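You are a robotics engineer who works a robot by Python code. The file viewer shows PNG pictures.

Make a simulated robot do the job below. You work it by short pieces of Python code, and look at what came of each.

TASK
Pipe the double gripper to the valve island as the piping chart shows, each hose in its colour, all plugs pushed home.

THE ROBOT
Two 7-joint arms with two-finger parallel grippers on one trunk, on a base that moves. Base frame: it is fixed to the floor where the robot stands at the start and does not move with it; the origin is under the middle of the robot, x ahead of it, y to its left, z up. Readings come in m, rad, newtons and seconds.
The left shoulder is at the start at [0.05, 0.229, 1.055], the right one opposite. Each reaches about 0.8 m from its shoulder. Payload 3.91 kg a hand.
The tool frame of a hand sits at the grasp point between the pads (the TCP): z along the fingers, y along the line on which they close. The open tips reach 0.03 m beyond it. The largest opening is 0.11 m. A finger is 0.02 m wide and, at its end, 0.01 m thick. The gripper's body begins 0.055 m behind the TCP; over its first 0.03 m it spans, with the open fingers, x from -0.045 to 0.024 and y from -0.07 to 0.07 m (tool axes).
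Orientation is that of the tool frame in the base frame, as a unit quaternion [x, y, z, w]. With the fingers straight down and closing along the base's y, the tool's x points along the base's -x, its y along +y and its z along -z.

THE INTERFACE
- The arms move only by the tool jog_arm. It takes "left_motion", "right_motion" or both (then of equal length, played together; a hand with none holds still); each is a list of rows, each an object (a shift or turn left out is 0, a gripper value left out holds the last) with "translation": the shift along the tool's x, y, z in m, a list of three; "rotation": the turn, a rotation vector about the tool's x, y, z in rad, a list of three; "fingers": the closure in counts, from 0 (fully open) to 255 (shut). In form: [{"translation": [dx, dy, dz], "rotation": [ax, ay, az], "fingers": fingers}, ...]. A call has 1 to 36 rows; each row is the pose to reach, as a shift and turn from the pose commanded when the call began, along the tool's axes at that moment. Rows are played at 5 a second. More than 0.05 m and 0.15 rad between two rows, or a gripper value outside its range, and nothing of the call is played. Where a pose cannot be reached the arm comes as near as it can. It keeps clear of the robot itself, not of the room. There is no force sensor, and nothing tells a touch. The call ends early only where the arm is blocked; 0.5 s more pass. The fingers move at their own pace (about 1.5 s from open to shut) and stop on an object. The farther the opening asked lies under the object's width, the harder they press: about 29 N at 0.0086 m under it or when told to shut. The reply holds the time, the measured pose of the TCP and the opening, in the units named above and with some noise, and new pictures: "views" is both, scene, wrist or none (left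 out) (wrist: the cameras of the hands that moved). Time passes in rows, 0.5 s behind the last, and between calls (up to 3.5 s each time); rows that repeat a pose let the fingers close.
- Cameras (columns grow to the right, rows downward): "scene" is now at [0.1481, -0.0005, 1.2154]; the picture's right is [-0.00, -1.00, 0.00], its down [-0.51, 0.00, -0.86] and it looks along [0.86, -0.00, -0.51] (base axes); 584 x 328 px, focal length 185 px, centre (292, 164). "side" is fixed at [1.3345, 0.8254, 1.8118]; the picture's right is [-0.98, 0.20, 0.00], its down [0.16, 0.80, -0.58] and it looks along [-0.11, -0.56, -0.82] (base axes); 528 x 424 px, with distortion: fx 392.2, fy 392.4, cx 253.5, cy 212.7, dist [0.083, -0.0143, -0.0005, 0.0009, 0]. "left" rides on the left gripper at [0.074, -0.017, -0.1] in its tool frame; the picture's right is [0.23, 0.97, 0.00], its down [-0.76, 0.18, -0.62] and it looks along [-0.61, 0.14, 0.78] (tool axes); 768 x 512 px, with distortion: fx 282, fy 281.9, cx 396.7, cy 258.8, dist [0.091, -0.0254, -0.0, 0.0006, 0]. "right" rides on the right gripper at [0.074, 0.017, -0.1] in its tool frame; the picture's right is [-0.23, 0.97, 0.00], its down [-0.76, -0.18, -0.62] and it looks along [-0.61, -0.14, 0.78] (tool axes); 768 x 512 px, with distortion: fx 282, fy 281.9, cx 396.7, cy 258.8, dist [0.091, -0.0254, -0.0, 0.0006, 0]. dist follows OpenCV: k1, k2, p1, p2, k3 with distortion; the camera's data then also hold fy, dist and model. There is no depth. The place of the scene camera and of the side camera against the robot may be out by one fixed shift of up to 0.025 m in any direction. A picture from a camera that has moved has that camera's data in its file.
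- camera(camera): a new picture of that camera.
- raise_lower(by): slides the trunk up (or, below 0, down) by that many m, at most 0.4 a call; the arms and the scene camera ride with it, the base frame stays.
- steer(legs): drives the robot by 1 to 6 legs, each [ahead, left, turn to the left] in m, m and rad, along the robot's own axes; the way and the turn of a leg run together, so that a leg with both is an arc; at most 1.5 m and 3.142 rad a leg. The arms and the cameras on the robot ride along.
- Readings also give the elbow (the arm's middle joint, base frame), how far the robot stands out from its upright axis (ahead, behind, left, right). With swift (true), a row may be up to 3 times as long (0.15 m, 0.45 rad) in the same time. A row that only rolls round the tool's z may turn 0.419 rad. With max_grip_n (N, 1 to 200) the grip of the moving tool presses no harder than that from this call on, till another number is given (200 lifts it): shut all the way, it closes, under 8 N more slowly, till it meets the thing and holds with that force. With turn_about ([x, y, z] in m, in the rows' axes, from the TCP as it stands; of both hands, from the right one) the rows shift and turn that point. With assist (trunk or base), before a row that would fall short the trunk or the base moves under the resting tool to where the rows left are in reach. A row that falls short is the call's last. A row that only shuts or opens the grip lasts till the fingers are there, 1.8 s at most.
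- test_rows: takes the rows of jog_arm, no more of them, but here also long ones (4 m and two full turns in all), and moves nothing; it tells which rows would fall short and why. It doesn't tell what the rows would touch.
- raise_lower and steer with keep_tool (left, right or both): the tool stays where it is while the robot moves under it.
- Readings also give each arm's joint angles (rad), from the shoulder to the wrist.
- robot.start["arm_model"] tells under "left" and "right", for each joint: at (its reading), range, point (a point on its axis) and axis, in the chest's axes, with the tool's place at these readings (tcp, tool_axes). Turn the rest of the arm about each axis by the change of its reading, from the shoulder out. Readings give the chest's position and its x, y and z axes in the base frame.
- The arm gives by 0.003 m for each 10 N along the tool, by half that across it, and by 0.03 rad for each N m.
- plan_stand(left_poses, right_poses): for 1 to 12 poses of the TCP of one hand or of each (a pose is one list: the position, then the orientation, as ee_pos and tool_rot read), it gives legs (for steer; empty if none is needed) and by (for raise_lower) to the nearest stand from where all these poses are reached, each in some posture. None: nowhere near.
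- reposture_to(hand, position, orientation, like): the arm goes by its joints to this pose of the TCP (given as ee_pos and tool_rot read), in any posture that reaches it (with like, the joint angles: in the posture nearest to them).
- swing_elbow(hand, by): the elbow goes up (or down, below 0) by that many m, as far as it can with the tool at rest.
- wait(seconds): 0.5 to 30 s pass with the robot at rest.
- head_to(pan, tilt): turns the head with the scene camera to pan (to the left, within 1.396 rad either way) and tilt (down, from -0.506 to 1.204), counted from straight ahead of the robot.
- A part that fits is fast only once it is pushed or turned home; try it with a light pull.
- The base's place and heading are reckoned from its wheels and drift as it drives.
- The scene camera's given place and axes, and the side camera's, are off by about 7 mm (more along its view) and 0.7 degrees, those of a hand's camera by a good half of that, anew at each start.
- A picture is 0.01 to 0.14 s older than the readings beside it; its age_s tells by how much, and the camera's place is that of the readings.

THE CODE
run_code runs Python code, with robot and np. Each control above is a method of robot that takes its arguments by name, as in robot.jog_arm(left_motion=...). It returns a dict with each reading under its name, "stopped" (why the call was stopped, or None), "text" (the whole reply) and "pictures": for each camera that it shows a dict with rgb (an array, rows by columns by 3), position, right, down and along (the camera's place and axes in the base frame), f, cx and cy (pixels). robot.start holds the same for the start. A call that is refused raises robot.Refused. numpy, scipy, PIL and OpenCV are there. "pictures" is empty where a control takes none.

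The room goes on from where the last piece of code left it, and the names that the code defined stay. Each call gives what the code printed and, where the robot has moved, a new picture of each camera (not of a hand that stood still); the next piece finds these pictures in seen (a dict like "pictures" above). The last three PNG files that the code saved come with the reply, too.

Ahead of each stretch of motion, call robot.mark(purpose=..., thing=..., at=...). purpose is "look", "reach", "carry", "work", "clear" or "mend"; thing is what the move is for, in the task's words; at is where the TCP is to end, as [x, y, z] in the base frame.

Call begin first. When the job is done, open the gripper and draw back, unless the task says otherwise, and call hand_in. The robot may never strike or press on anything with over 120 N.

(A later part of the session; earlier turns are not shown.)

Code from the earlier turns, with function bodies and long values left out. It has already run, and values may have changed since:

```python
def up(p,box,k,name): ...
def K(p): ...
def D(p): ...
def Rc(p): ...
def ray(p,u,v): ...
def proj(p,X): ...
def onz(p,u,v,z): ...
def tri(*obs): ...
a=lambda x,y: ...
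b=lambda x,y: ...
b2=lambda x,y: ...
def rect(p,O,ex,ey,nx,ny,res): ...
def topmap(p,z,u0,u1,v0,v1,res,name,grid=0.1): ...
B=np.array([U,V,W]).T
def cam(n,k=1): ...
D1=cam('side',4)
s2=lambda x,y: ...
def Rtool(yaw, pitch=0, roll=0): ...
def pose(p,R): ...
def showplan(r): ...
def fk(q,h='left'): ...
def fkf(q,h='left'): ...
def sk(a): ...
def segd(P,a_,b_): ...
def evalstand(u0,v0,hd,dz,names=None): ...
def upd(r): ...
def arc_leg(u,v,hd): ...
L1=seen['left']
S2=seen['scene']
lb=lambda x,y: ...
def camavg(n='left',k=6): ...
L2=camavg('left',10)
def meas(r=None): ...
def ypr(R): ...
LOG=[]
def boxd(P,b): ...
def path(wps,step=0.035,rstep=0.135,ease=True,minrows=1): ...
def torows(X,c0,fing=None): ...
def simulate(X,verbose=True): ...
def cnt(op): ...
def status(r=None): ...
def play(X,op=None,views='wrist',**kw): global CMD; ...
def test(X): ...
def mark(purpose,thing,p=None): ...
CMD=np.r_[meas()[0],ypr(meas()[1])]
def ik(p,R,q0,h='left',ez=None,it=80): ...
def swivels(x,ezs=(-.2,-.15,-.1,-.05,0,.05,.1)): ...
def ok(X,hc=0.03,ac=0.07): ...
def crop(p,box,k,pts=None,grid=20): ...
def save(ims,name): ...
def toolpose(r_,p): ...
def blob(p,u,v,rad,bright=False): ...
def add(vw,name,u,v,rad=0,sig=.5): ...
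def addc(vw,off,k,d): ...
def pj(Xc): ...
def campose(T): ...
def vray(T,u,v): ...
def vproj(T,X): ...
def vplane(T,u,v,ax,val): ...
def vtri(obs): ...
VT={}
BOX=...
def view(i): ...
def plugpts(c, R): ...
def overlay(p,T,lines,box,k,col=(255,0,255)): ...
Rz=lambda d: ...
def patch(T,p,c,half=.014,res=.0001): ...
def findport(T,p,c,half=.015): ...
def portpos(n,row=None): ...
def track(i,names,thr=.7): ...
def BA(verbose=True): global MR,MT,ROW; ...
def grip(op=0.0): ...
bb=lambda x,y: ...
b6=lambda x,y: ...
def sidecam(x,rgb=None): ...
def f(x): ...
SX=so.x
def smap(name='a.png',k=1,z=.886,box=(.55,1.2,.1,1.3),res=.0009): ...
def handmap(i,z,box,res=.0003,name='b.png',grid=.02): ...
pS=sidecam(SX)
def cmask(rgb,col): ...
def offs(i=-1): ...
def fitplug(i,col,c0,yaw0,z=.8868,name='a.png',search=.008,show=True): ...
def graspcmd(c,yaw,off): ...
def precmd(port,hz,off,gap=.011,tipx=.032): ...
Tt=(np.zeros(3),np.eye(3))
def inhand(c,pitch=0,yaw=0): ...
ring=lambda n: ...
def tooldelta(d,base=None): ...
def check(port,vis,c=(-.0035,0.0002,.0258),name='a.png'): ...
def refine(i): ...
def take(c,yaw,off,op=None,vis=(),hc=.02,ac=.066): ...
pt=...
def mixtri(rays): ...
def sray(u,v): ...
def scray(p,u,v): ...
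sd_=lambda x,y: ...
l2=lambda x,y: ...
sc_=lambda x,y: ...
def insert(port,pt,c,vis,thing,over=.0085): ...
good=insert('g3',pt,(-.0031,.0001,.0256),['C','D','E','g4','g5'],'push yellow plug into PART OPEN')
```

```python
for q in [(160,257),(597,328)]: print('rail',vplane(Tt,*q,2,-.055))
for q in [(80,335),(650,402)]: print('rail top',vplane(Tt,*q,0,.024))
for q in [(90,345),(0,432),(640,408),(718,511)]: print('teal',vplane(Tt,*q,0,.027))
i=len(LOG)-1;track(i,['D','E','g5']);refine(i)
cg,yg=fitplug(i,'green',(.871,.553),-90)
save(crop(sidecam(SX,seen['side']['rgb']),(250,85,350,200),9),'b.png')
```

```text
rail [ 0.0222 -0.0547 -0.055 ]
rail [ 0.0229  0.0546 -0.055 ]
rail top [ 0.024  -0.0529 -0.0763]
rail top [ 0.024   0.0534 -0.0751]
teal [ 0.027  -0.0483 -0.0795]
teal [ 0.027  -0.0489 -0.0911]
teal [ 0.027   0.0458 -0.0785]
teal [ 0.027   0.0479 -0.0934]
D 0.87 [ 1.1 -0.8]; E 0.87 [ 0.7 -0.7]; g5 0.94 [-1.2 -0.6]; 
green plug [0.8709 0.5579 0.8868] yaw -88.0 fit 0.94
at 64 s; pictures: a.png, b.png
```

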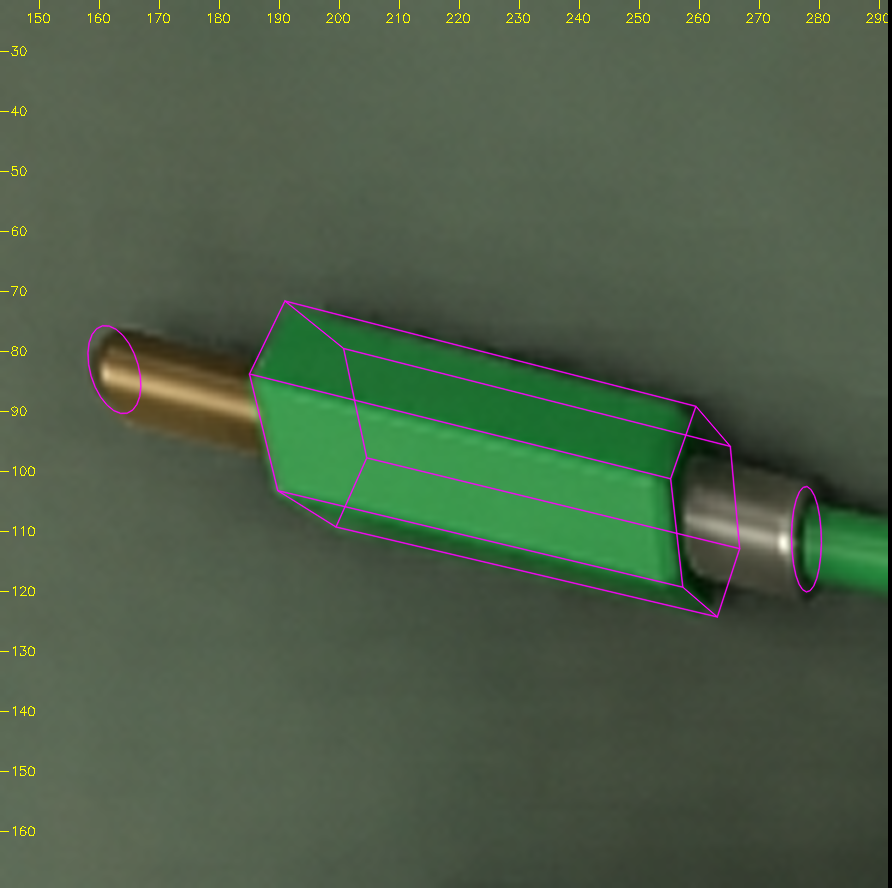

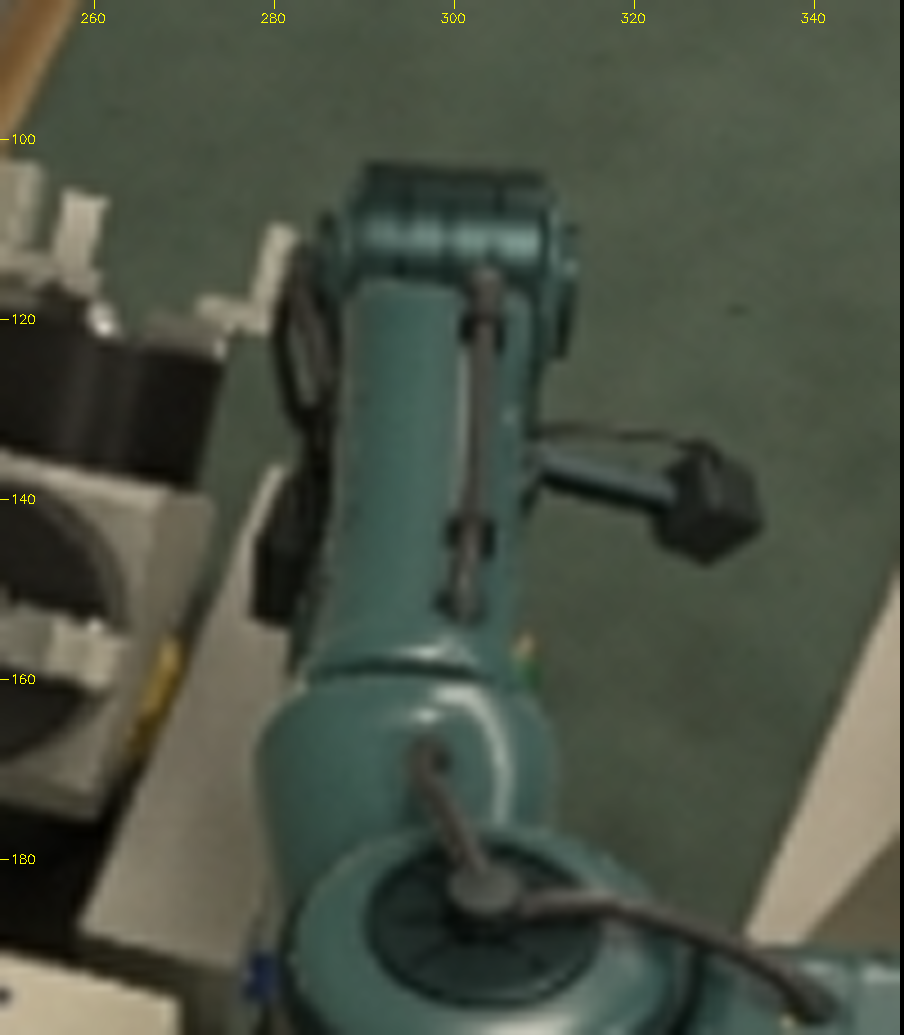

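```python
hp=np.array([[x,y,z] for x in(-.024,.024) for y in np.linspace(-.056,.056,5) for z in(-.055,-.08)]+[[x,y,z] for x in(-.028,.028) for y in np.linspace(-.063,.063,5) for z in(-.08,-.115)]+[[-.045,y,z] for y in(-.03,0,.03) for z in(-.055,-.085,-.115)]+[[x,y,z] for x in(.06,.095) for y in(-.038,.005) for z in(-.085,-.125)])
BOX['dg']=([.951,.52,.97],[1.08,.78,1.12])
off=np.array([.002,.0005,-.0022,0,-.2,0.05]);G=graspcmd(cg,yg,off)
X=path([CMD+[-.008,0,.022,0,0,0],[.868,.60,.968,-45,0,0],G+[0,.003,.03,0,0,0],G+[0,0,.012,0,0,0],G],step=.03)
if ok(X):
    mark('reach','green hose plug',G);play(X,op=0.030,views='none');r=grip(0.0);assert 0.012<r['left_opening']<0.0175
    i=len(LOG)-1;view(i);track(i,['g4','g5']);refine(i);T,_=view(i);h=(cg-T[0])@T[1];print(h,ypr(T[1]))
    off=np.array([.0016,.0005,-.0025,0.,0,0.3])
    Pp=precmd('g4',h[2],off,tipx=.0285-h[0]);print(Pp)
    X=path([[.862,.562,.935,-75,0,0],[.855,.58,.948,-30,0,0],[.859,.602,.949,0,0,0],Pp])
    if ok(X):
        mark('carry','green hose plug to PART SHUT',Pp);r=play(X)
        pt=check('g4',['D','E','g2','g5'],c=(h[0],0,h[2]))
```

```text
rows 15 ikerr 0.0000 arm-chart 0.093@14 hand-chart 0.058@4 fing-chart 0.126@3 island 0.079@0 block 0.014@14 dg 0.014@9 wall 0.208@9 post 0.535@0 elbow z 1.16 q [ 1.38  0.87 -1.59  1.35  1.48 -1.38 -0.09]
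every row is in reach
t 67.8 pos [0.8691 0.5601 0.911 ] ypr [-87.82  -0.39   0.24] cmd [  0.8688   0.5604   0.914  -88.011    0.2     -0.05  ] open 0.0298 
 q [1.382, 0.862, -1.599, 1.346, 1.485, -1.382, -0.087] elbow [0.8136 0.8495 1.161 ] chest [0.2934 0.8012 1.2023] arm-chart 0.095
  ! left joints allow a turn about the tool's z of [2.793, -2.967]
LOG 30
t 68.6 pos [0.869  0.56   0.9111] ypr [-87.82  -0.39   0.24] cmd [  0.8688   0.5604   0.914  -88.011    0.2     -0.05  ] open 0.0145 
 q [1.382, 0.862, -1.599, 1.347, 1.485, -1.382, -0.087] elbow [0.8135 0.8495 1.161 ] chest [0.2933 0.8011 1.2023] arm-chart 0.095
  ! left joints allow a turn about the tool's z of [2.793, -2.967]
LOG 31
g4 0.92 [-0.7 -2. ]; g5 0.89 [-1.3 -1.8]; 
[-0.003   0.0014  0.0248] [-87.8826  -0.3569   0.172 ]
[ 0.8706  0.6054  0.9487  0.4773  0.     -0.3   ]
rows 14 ikerr 0.0000 arm-chart 0.094@2 hand-chart 0.058@8 fing-chart 0.118@12 island 0.113@13 block 0.022@0 dg 0.019@0 wall 0.213@0 post 0.578@13 elbow z 1.18 q [ 1.41  1.03 -1.55  1.54  1.49 -1.45  1.47]
every row is in reach
t 71.9 pos [0.8715 0.6063 0.9454] ypr [0.79 0.22 0.06] cmd [ 0.8706  0.6054  0.9487  0.4773  0.     -0.3   ] open 0.0145 
 q [1.415, 1.026, -1.557, 1.524, 1.494, -1.45, 1.464] elbow [0.8161 0.8984 1.174 ] chest [0.2913 0.8009 1.2013] arm-chart 0.106
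  ! left joints allow a turn about the tool's z of [4.363, -1.396]
LOG 32
D 0.88 [ 2.3 -1.8]; E 0.89 [ 1.7 -1.7]; g2 0.94 [ 0.5 -1.3]; g5 0.95 [ 0.1 -0.9]; 
port in tool [-0.0412  0.0001  0.0246] off [ 0.0028  0.0002 -0.0029  0.2483  0.1741  0.3962] shoulder gap 23.5 mm
at 72 s; pictures: scene, left, side, a.png
```

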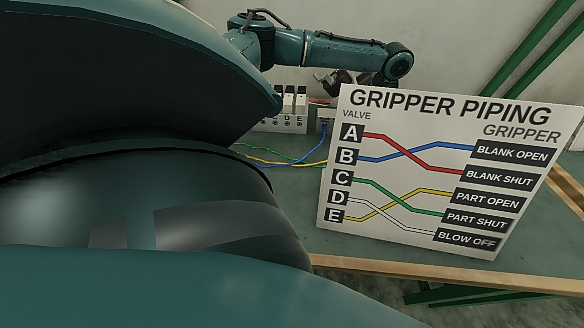

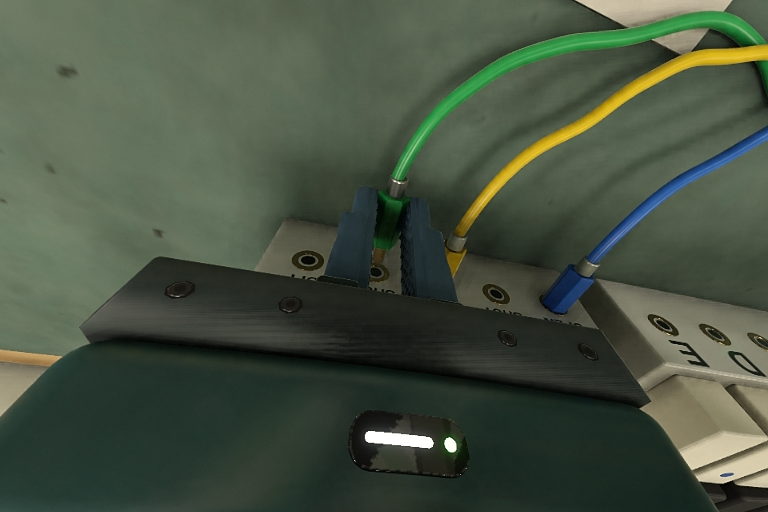

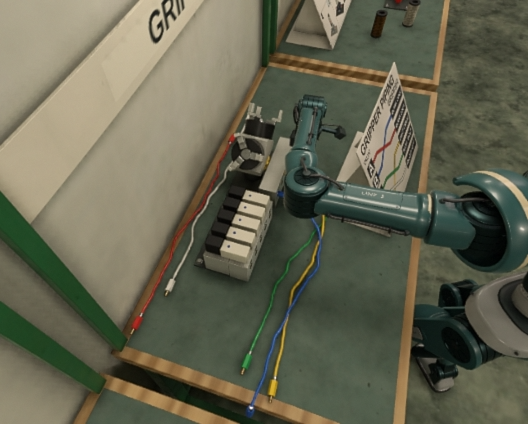

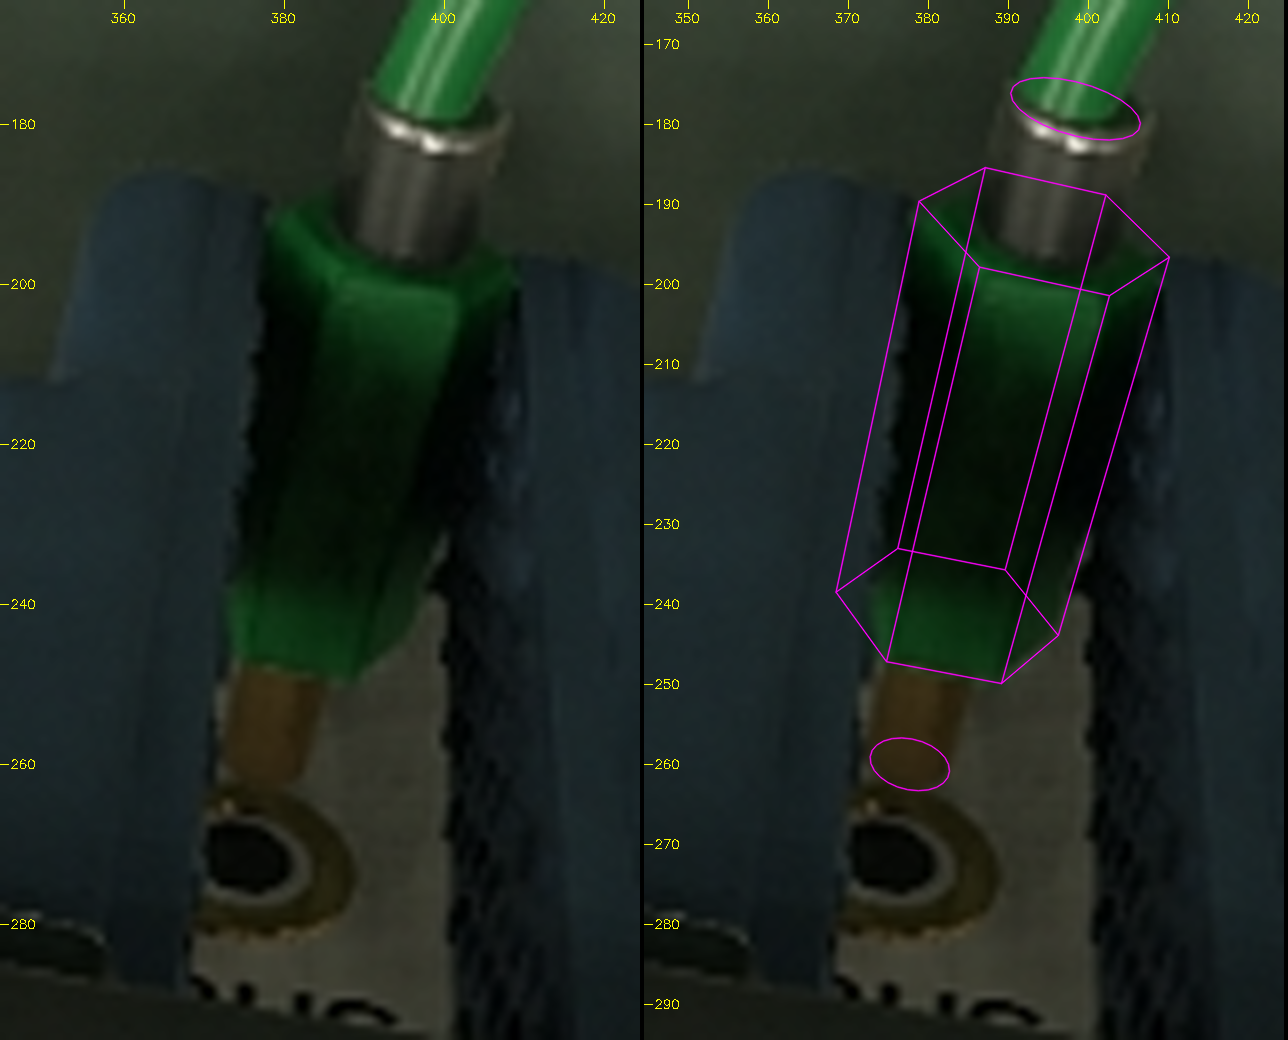

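```python
good=insert('g4',pt,(-.0032,-.0001,.0247),['D','E','g2','g5'],'push green plug into PART SHUT')
if good:
    mark('clear','green hose plug',CMD+[0,0,.03,0,0,0]);r=grip(0.027)
p_=smap('c.png')
```

```text
t 73.5 pos [0.8974 0.6059 0.9466] ypr [ 0.65 -0.56  0.33] cmd [ 0.9022  0.6058  0.9488  0.4773  0.     -0.3   ] open 0.0145 
 q [1.41, 1.004, -1.543, 1.405, 1.515, -1.459, 1.363] elbow [0.814  0.8916 1.1728] chest [0.2892 0.8007 1.2008] arm-chart 0.116
  ! left joints allow a turn about the tool's z of [4.363, -1.571]
LOG 33
D low 0.66
E 0.87 [ 0.7 -0.1]; g2 0.94 [0.1 0.3]; g5 0.94 [0.2 0.5]; 
port in tool [-0.018  -0.      0.0249] off [-0.0052  0.0001 -0.0024  0.0652 -0.6096  0.6648] shoulder gap 0.1 mm
t 74.2 pos [0.8969 0.606  0.9462] ypr [0.79 0.22 0.06] cmd [ 0.8917  0.6058  0.9488  0.4773  0.     -0.3   ] open 0.0145 
 q [1.41, 1.012, -1.541, 1.436, 1.494, -1.452, 1.391] elbow [0.8183 0.8942 1.1728] chest [0.2936 0.8007 1.2016] arm-chart 0.118
  ! left joints allow a turn about the tool's z of [4.363, -1.571]
LOG 34
D low 0.66
E 0.86 [ 1.6 -1.1]; g2 0.92 [ 0.4 -0.6]; g5 0.94 [-0.1 -0.3]; 
port in tool [-0.018  -0.      0.0249] off [ 0.0048  0.0003 -0.0026  0.3013  0.2678  0.3455] shoulder gap 0.1 mm
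moved under pull 0.09 mm; lag push -8.0 pull 2.0
t 74.9 pos [0.893  0.6068 0.947 ] ypr [ 0.9 -0.   0. ] cmd [ 0.8917  0.6058  0.9488  0.4773  0.     -0.3   ] open 0.0267 
 q [1.408, 1.014, -1.541, 1.44, 1.499, -1.452, 1.395] elbow [0.8164 0.8951 1.1727] chest [0.2916 0.8011 1.2015] arm-chart 0.116
  ! left joints allow a turn about the tool's z of [4.363, -1.571]
LOG 35
at 75 s; pictures: scene, left, side, a.png, b.png, c.png
```

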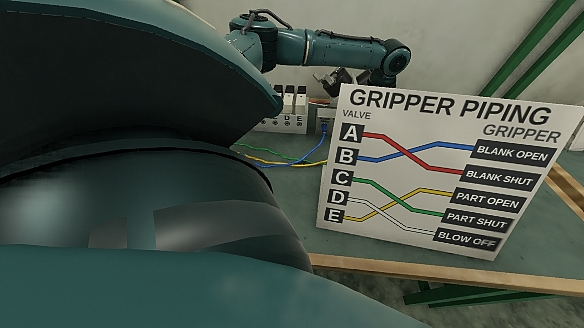

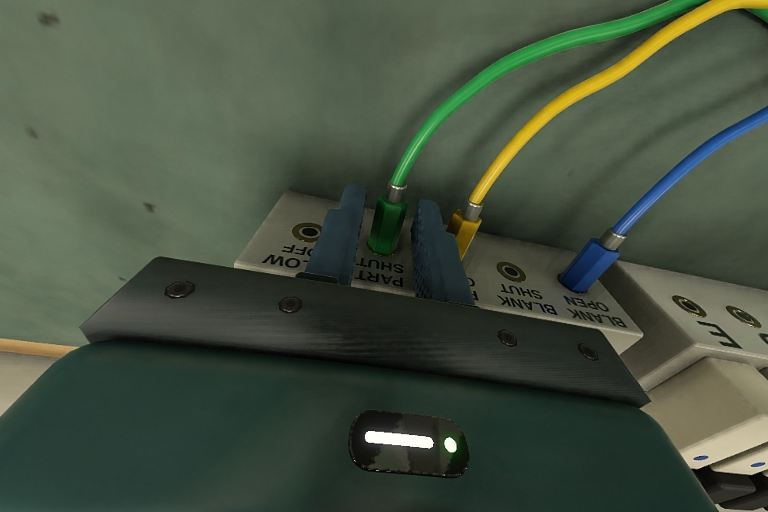

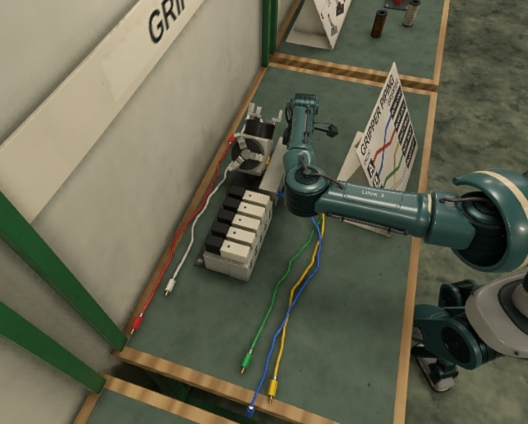

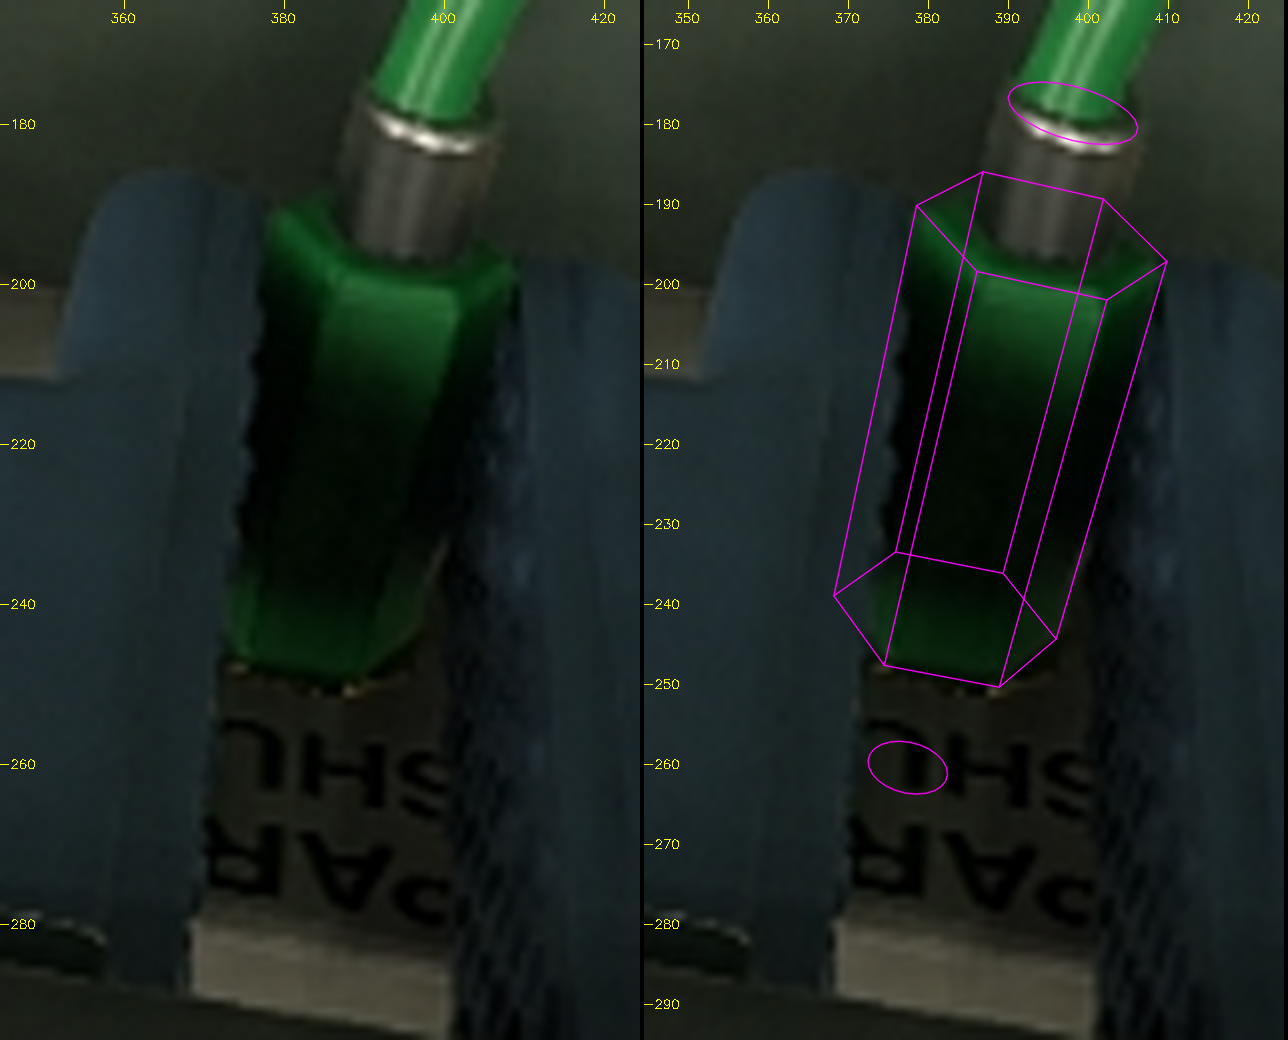

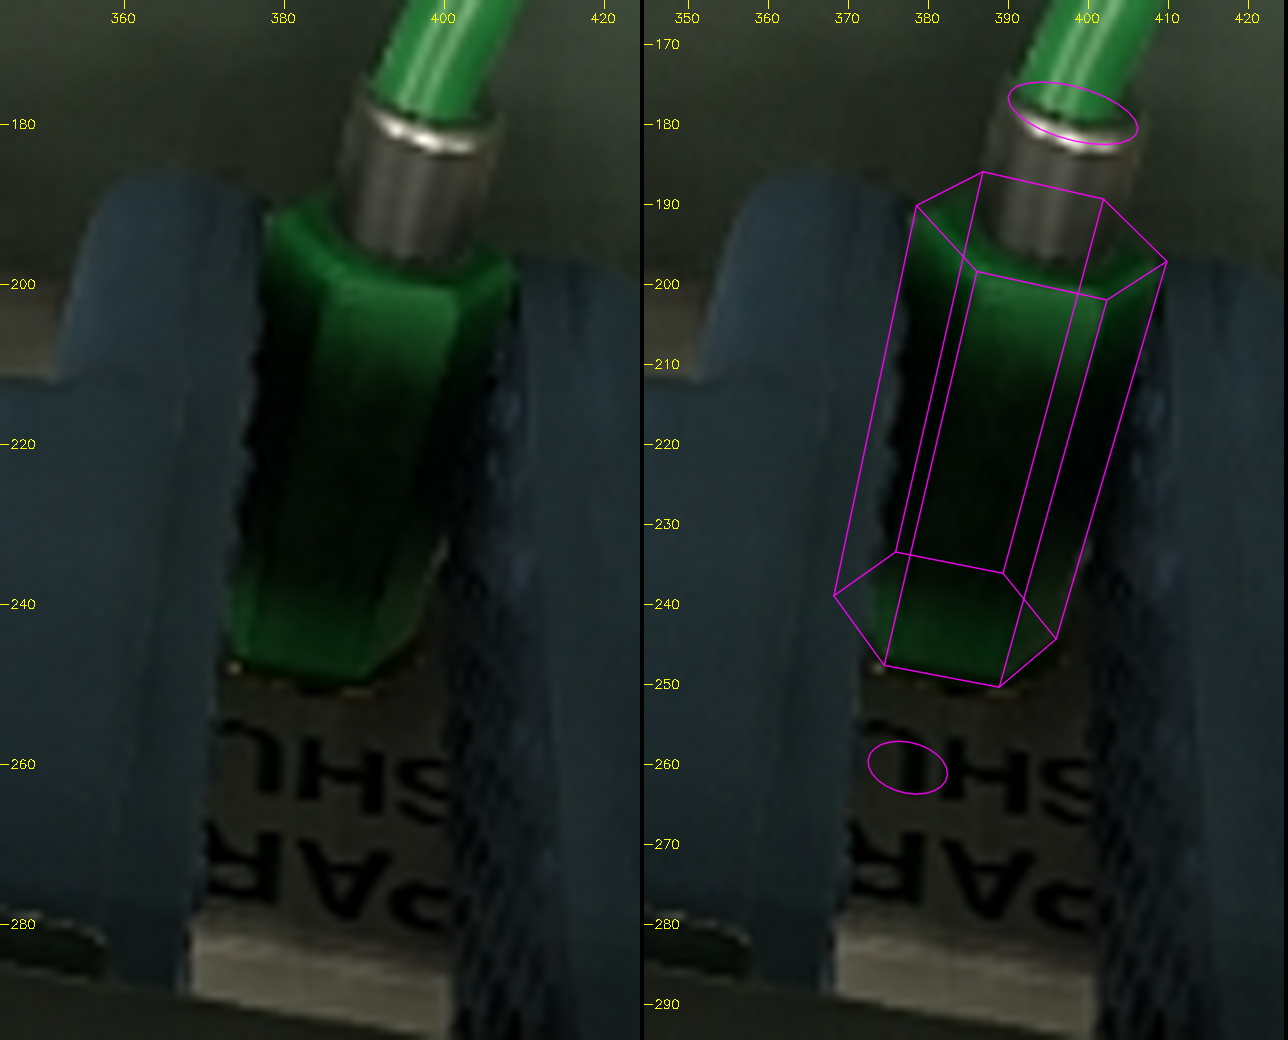

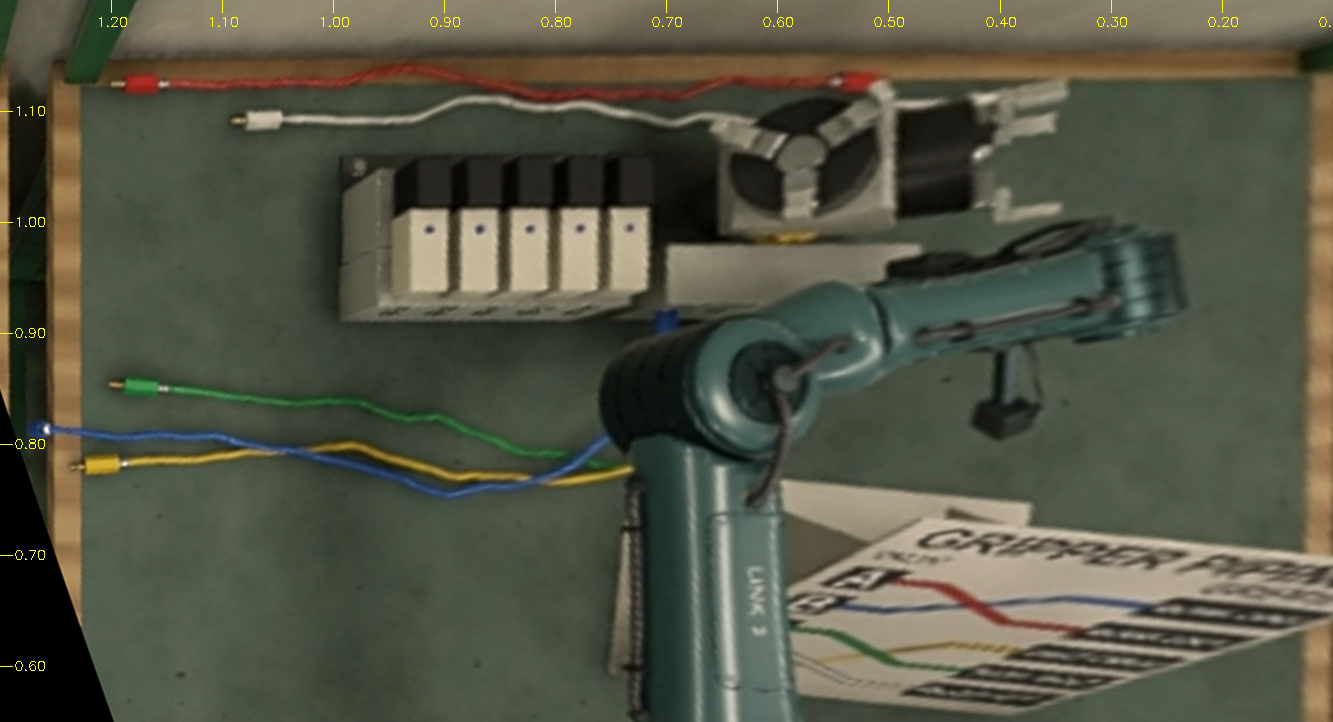

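```python
for pch in (0,6,10,15):
    G=np.array([.781,1.207-.0255*np.sin(np.radians(pch)),.913,92,pch,0])
    X=path([CMD+[-.008,0,.025,0,0,0],[.86,.70,.985,10,0,0],[.83,1.0,.985,60,pch/2,0],G+[.003,-.015,.04,-3,0,0],G],step=.045);print(pch);test(X)
    swivels(G,(-.1,-.05,0,.05,.1,.13))
```

```text
0
rows 17 ikerr 0.0000 arm-chart 0.115@1 hand-chart 0.037@4 fing-chart 0.119@2 island 0.051@5 block 0.071@0 dg 0.021@0 wall 0.215@0 post 0.256@12 elbow z 1.29 q [ 1.14  2.48 -1.99  1.72  1.89 -0.87  1.6 ]
every row is in reach
[ 0.781  1.207  0.913 92.     0.     0.   ]
   ez 0.05 [ 1.34  2.55 -1.95  1.72  1.71 -1.04  1.65] elbow [0.52 1.2  1.25] cl 0.280
   ez 0.10 [ 1.09  2.46 -2.    1.72  1.94 -0.82  1.58] elbow [0.56 1.18 1.3 ] cl 0.280
   ez 0.13 [ 0.88  2.39 -2.01  1.72  2.17 -0.67  1.46] elbow [0.59 1.16 1.33] cl 0.280
6
rows 17 ikerr 0.0000 arm-chart 0.115@1 hand-chart 0.036@4 fing-chart 0.119@2 island 0.052@5 block 0.071@0 dg 0.021@0 wall 0.215@0 post 0.259@13 elbow z 1.29 q [ 1.14  2.48 -1.97  1.79  1.69 -0.89  1.79]
every row is in reach
[ 0.781   1.2043  0.913  92.      6.      0.    ]
   ez 0.05 [ 1.34  2.55 -1.94  1.79  1.55 -1.06  1.8 ] elbow [0.52 1.2  1.25] cl 0.280
   ez 0.10 [ 1.09  2.46 -1.97  1.79  1.73 -0.84  1.78] elbow [0.56 1.18 1.3 ] cl 0.280
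   ez 0.13 [ 0.89  2.4  -1.98  1.79  1.91 -0.68  1.72] elbow [0.59 1.16 1.33] cl 0.280
10
rows 17 ikerr 0.0000 arm-chart 0.115@1 hand-chart 0.036@4 fing-chart 0.119@2 island 0.052@5 block 0.071@0 dg 0.021@0 wall 0.215@0 post 0.261@13 elbow z 1.28 q [ 1.19  2.49 -1.96  1.83  1.54 -0.95  1.9 ]
every row is in reach
[ 0.781   1.2026  0.913  92.     10.      0.    ]
   ez 0.05 [ 1.33  2.54 -1.94  1.83  1.45 -1.08  1.89] elbow [0.52 1.2  1.25] cl 0.280
   ez 0.10 [ 1.08  2.46 -1.96  1.83  1.61 -0.86  1.9 ] elbow [0.56 1.18 1.3 ] cl 0.280
   ez 0.13 [ 0.89  2.39 -1.96  1.83  1.75 -0.7   1.88] elbow [0.59 1.16 1.33] cl 0.280
15
rows 17 ikerr 0.0000 arm-chart 0.115@1 hand-chart 0.036@4 fing-chart 0.119@2 island 0.052@5 block 0.071@0 dg 0.021@0 wall 0.215@0 post 0.264@13 elbow z 1.25 q [ 1.32  2.51 -1.95  1.88  1.34 -1.11  2.01]
every row is in reach
[ 0.781   1.2004  0.913  92.     15.      0.    ]
   ez 0.05 [ 1.33  2.52 -1.94  1.88  1.33 -1.12  2.  ] elbow [0.53 1.2  1.25] cl 0.280
   ez 0.10 [ 1.08  2.44 -1.95  1.88  1.47 -0.9   2.05] elbow [0.56 1.18 1.3 ] cl 0.280
   ez 0.13 [ 0.87  2.38 -1.94  1.88  1.57 -0.73  2.06] elbow [0.6  1.16 1.33] cl 0.280
at 75 s; pictures: scene, side
```

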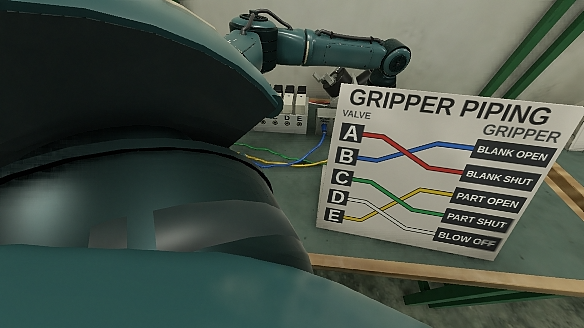

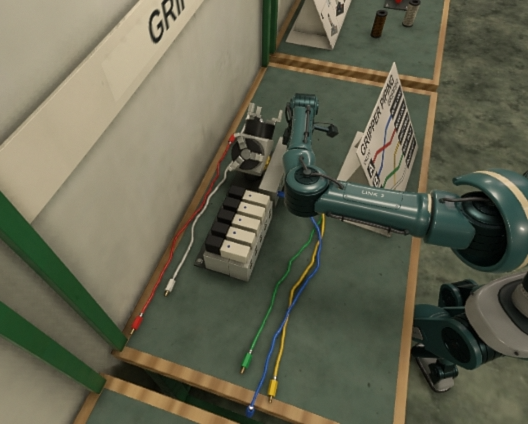

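```python
X=path([CMD+[-.008,0,.025,0,0,0],[.86,.70,.985,10,0,0],[.83,1.0,.985,60,0,0],[.786,1.185,.955,88,0,0],[.782,1.202,.94,91,0,0]],step=.04)
if ok(X):
    mark('reach','yellow hose plug',[.781,1.205,.912]);r=play(X,op=0.028)
    i=len(LOG)-1;cy,yy=fitplug(i,'yellow',(.780,1.208),92);print(offs())
    handmap(i,.883,(.72,.90,1.10,1.30))
```

```text
rows 18 ikerr 0.0000 arm-chart 0.115@4 hand-chart 0.036@4 fing-chart 0.119@2 island 0.051@5 block 0.069@0 dg 0.020@0 wall 0.214@0 post 0.255@14 elbow z 1.29 q [ 1.19  2.55 -1.89  1.76  1.83 -1.    1.62]
every row is in reach
t 78.9 pos [0.7833 1.2031 0.9409] ypr [91.09  0.14 -0.22] cmd [ 0.782  1.202  0.94  91.     0.     0.   ] open 0.028 
 q [1.159, 2.538, -1.909, 1.759, 1.848, -0.962, 1.614] elbow [0.5314 1.1883 1.2986] chest [0.292  0.8001 1.2068] arm-chart 0.282
  ! left joints allow a turn about the tool's z of [4.538, -1.92]
LOG 36
yellow plug [0.7816 1.2083 0.8868] yaw 95.1 fit 0.99
[ 0.0004  0.0008  0.0014  0.0122  0.1567 -0.1578]
at 79 s; pictures: scene, left, side, a.png, b.png
```

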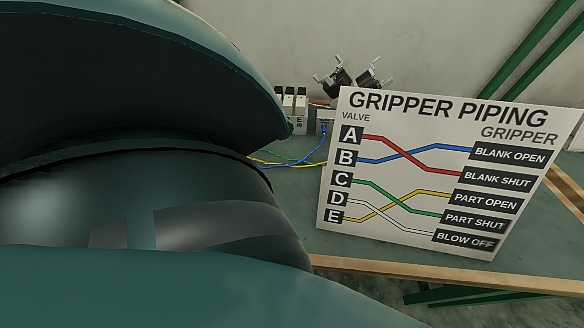

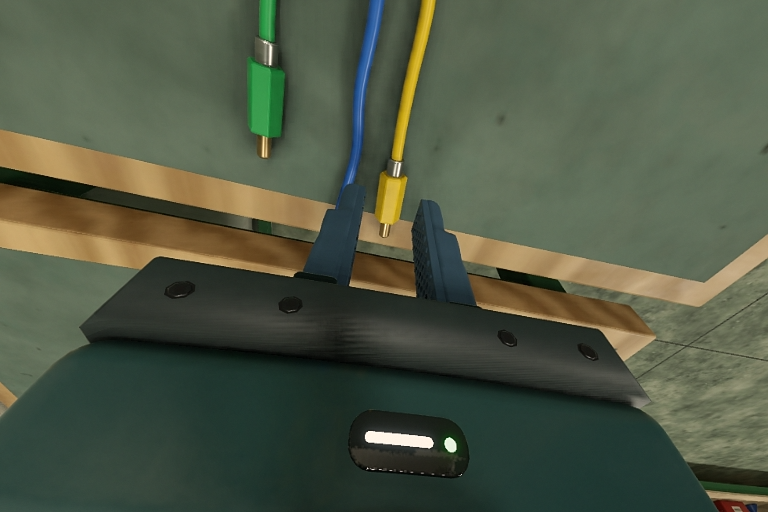

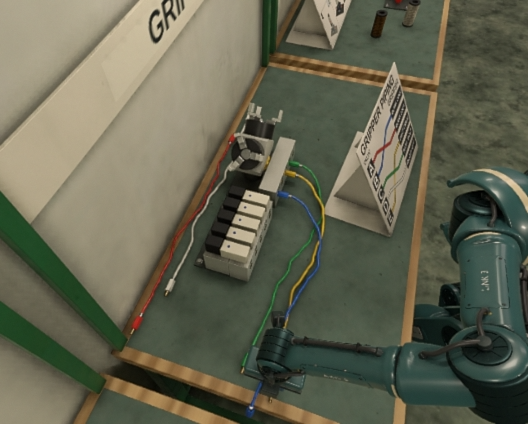

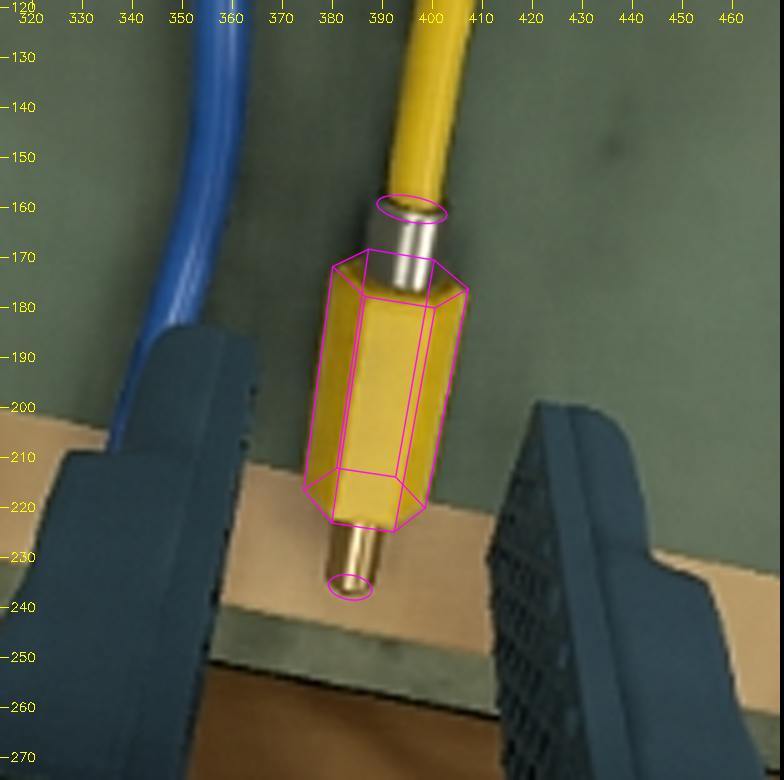

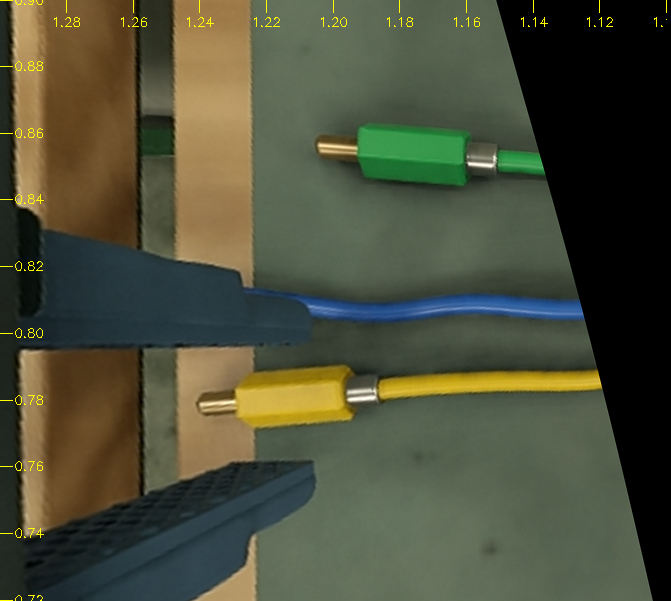

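```python
cg,yg=fitplug(len(LOG)-1,'green',(.853,1.176),84,show=False)
h=take(cy,yy,offs(),op=0.0245)
h2=(cy-view(-2)[0][0])@view(-2)[0][1] if LOG[-2]['pic'] else h
off=np.array([.0016,.0007,-.001,0.,0,0.3])
Pp=precmd('E',h[2],off,tipx=.0285-h[0]);print(Pp)
X=path([[.78,1.19,.94,80,0,0],[.765,1.06,.965,25,0,0],[.775,.92,.97,-10,0,0],[.82,.825,.96,-8,0,0],[.855,.807,.95,0,0,0],Pp],step=.03)
if ok(X):
    mark('carry','yellow hose plug to port E',Pp);r=play(X)
    pt=check('E',['A','B','C','D','g2','g5'],c=(h[0],0,h[2]))
    p_=smap('b.png')
```

```text
green plug [0.8523 1.1739 0.8868] yaw 85.7 fit 0.99
rows 2 ikerr 0.0000 arm-chart 0.282@0 hand-chart 0.384@0 fing-chart 0.482@0 island 0.145@1 block 0.373@0 dg 0.354@0 wall 0.298@1 post 0.269@1 elbow z 1.28 q [ 1.21  2.49 -2.    1.72  1.83 -0.9   1.68]
every row is in reach
t 79.8 pos [0.782  1.205  0.9157] ypr [95.1   0.2  -0.54] cmd [ 0.7814  1.2045  0.9104 95.0396 -0.1567  0.1578] open 0.0247 
 q [1.07, 2.452, -2.004, 1.726, 1.95, -0.798, 1.641] elbow [0.5596 1.1823 1.3075] chest [0.2909 0.8014 1.205 ] arm-chart 0.283
  ! left joints allow a turn about the tool's z of [4.712, -1.92]
LOG 37
t 80.3 pos [0.7823 1.2063 0.9139] ypr [95.16 -0.12 -0.19] cmd [ 0.7814  1.2045  0.9104 95.0396 -0.1567  0.1578] open 0.0149 
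 q [1.075, 2.45, -2.005, 1.719, 1.953, -0.801, 1.635] elbow [0.5607 1.1829 1.3056] chest [0.2916 0.8015 1.2047] arm-chart 0.282
  ! left joints allow a turn about the tool's z of [4.712, -1.92]
LOG 38
plug in hand [-0.0022  0.0006  0.0265] pitch -0.1516328111082543
[ 0.8697  0.8052  0.9489  0.4773  0.     -0.3   ]
rows 22 ikerr 0.0000 arm-chart 0.124@18 hand-chart 0.058@19 fing-chart 0.163@18 island 0.014@21 block 0.052@21 dg 0.036@21 wall 0.230@21 post 0.268@2 elbow z 1.22 q [ 0.91  1.65 -1.16  1.94  1.53 -1.31  1.26]
every row is in reach
t 85.1 pos [0.8712 0.806  0.9483] ypr [ 0.43  0.28 -0.16] cmd [ 0.8697  0.8052  0.9489  0.4773  0.     -0.3   ] open 0.0149 
 q [0.869, 1.656, -1.133, 1.937, 1.524, -1.302, 1.26] elbow [0.7595 1.0755 1.2168] chest [0.292  0.8018 1.2049] arm-chart 0.151
  ! left joints allow a turn about the tool's z of [4.189, -1.745]
LOG 39
A 0.92 [-1.2  1. ]; B 0.94 [-1.  1.]; C 0.93 [-0.7  0.9]; D low 0.31
g2 0.95 [0.3 0.8]; g5 low 0.0

port in tool [-0.0417  0.0005  0.0266] off [ 0.0015  0.0003 -0.0011 -0.0062  0.3446  0.1091] shoulder gap 24.8 mm
at 85 s; pictures: scene, left, side, a.png, b.png
```

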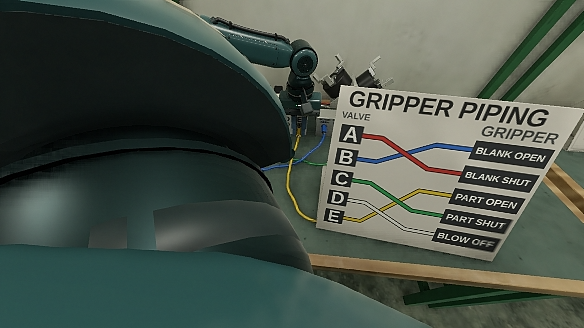

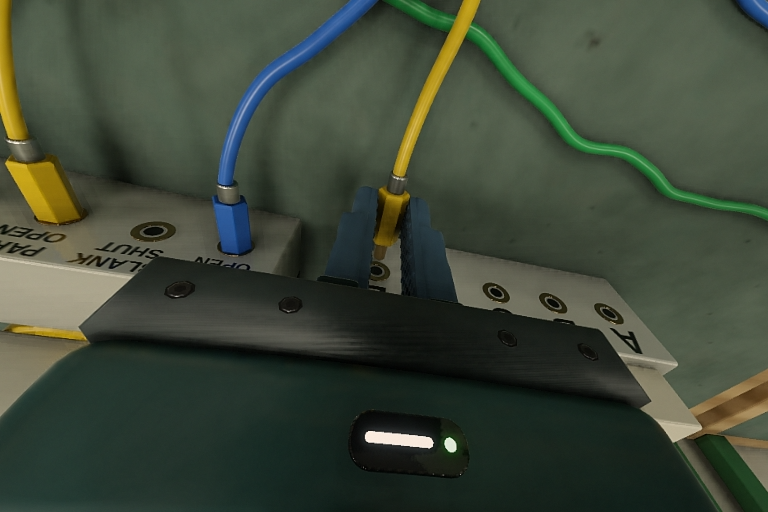

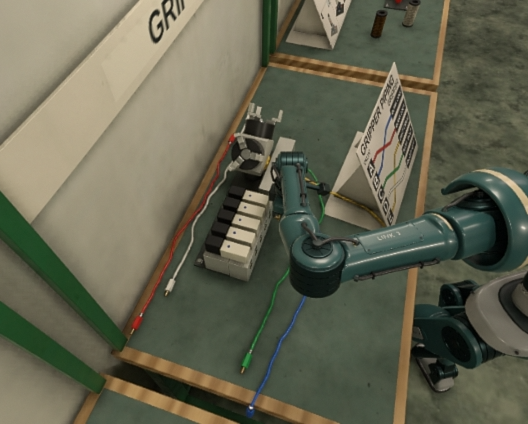

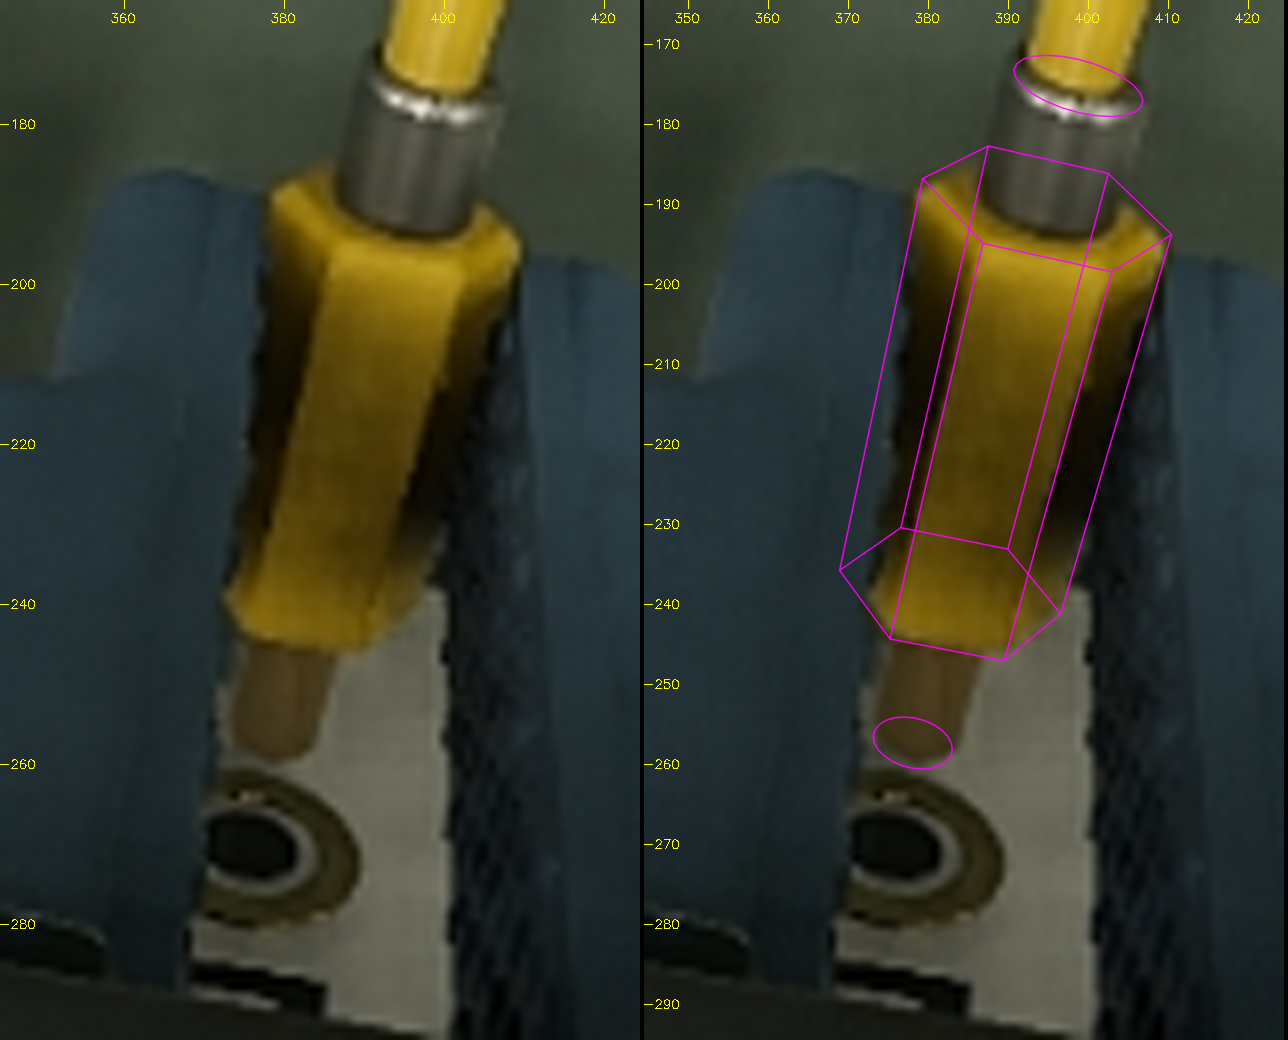

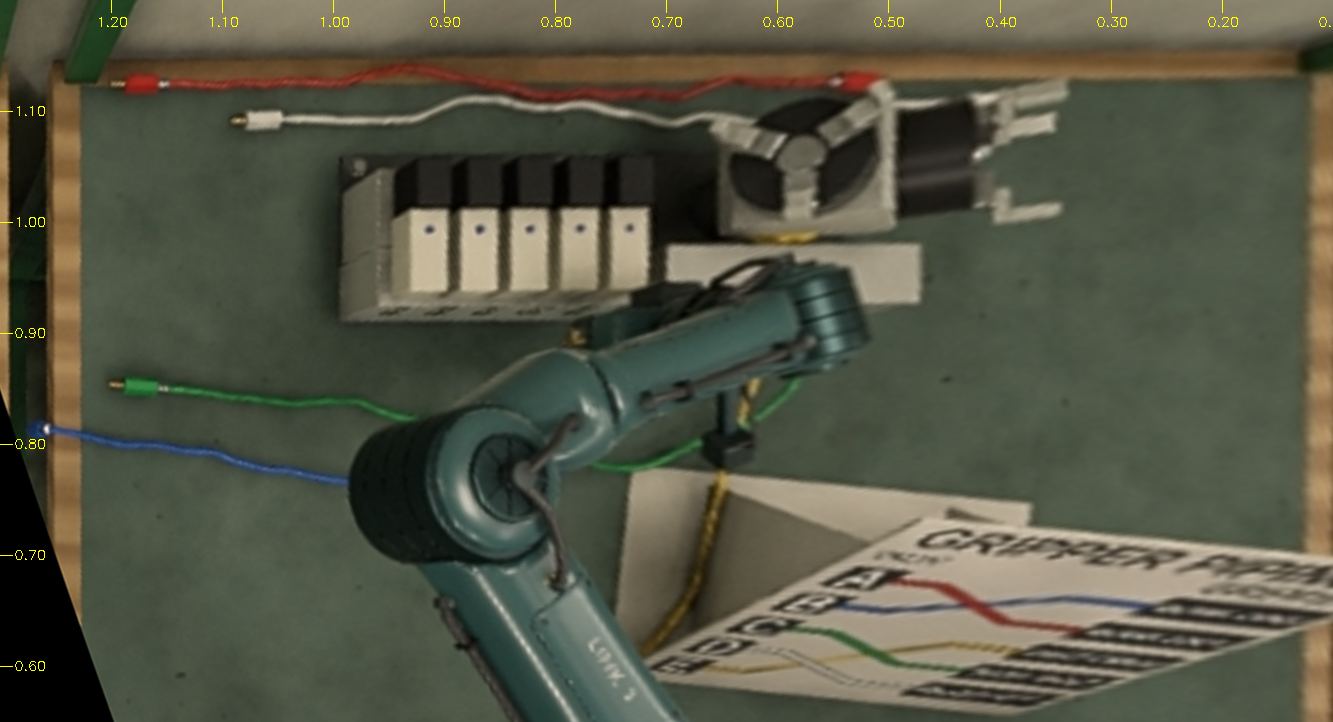

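```python
good=insert('E',pt,(-.0022,.0004,.0265),['A','B','C','g2'],'push yellow plug into port E')
if good:
    mark('clear','yellow hose plug',CMD+[0,0,.03,0,0,0]);r=grip(0.028)
```

```text
t 87.0 pos [0.8961 0.8064 0.9489] ypr [ 0.32 -0.75  0.16] cmd [ 0.9028  0.8055  0.9488  0.4773  0.     -0.3   ] open 0.0149 
 q [0.876, 1.607, -1.114, 1.81, 1.552, -1.344, 1.166] elbow [0.7652 1.0646 1.2082] chest [0.291  0.8004 1.2048] arm-chart 0.175
  ! left joints allow a turn about the tool's z of [4.014, -1.745]
LOG 40
A 0.87 [ 0.1 -0.2]; B 0.89 [ 0.  -0.2]; C 0.91 [-0.1 -0.1]; g2 0.94 [-0.3 -0.1]; 
port in tool [-0.0171  0.0001  0.0269] off [-0.0065  0.0005 -0.0002 -0.1889 -0.7774  0.434 ] shoulder gap 0.2 mm
t 87.8 pos [0.8955 0.8065 0.9484] ypr [ 0.43  0.39 -0.14] cmd [ 0.8923  0.8054  0.9488  0.4773  0.     -0.3   ] open 0.0149 
 q [0.871, 1.623, -1.115, 1.841, 1.532, -1.325, 1.192] elbow [0.7651 1.0669 1.2109] chest [0.2929 0.7997 1.2054] arm-chart 0.171
  ! left joints allow a turn about the tool's z of [4.189, -1.745]
LOG 41
A 0.88 [-0.5 -0.3]; B 0.90 [-0.6 -0.2]; C 0.90 [-0.7 -0.2]; g2 0.94 [-0.9  0. ]; 
port in tool [-0.0172  0.      0.0268] off [ 0.0034  0.0007 -0.0007 -0.0384  0.401   0.2075] shoulder gap 0.3 mm
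moved under pull 0.09 mm; lag push -8.0 pull 1.9
t 88.3 pos [0.8934 0.8058 0.9482] ypr [ 0.54 -0.08 -0.14] cmd [ 0.8923  0.8054  0.9488  0.4773  0.     -0.3   ] open 0.0277 
 q [0.871, 1.623, -1.115, 1.843, 1.539, -1.326, 1.189] elbow [0.7645 1.0668 1.2111] chest [0.2923 0.7996 1.2055] arm-chart 0.170
  ! left joints allow a turn about the tool's z of [4.189, -1.745]
LOG 42
at 88 s; pictures: scene, left, side, a.png, b.png
```

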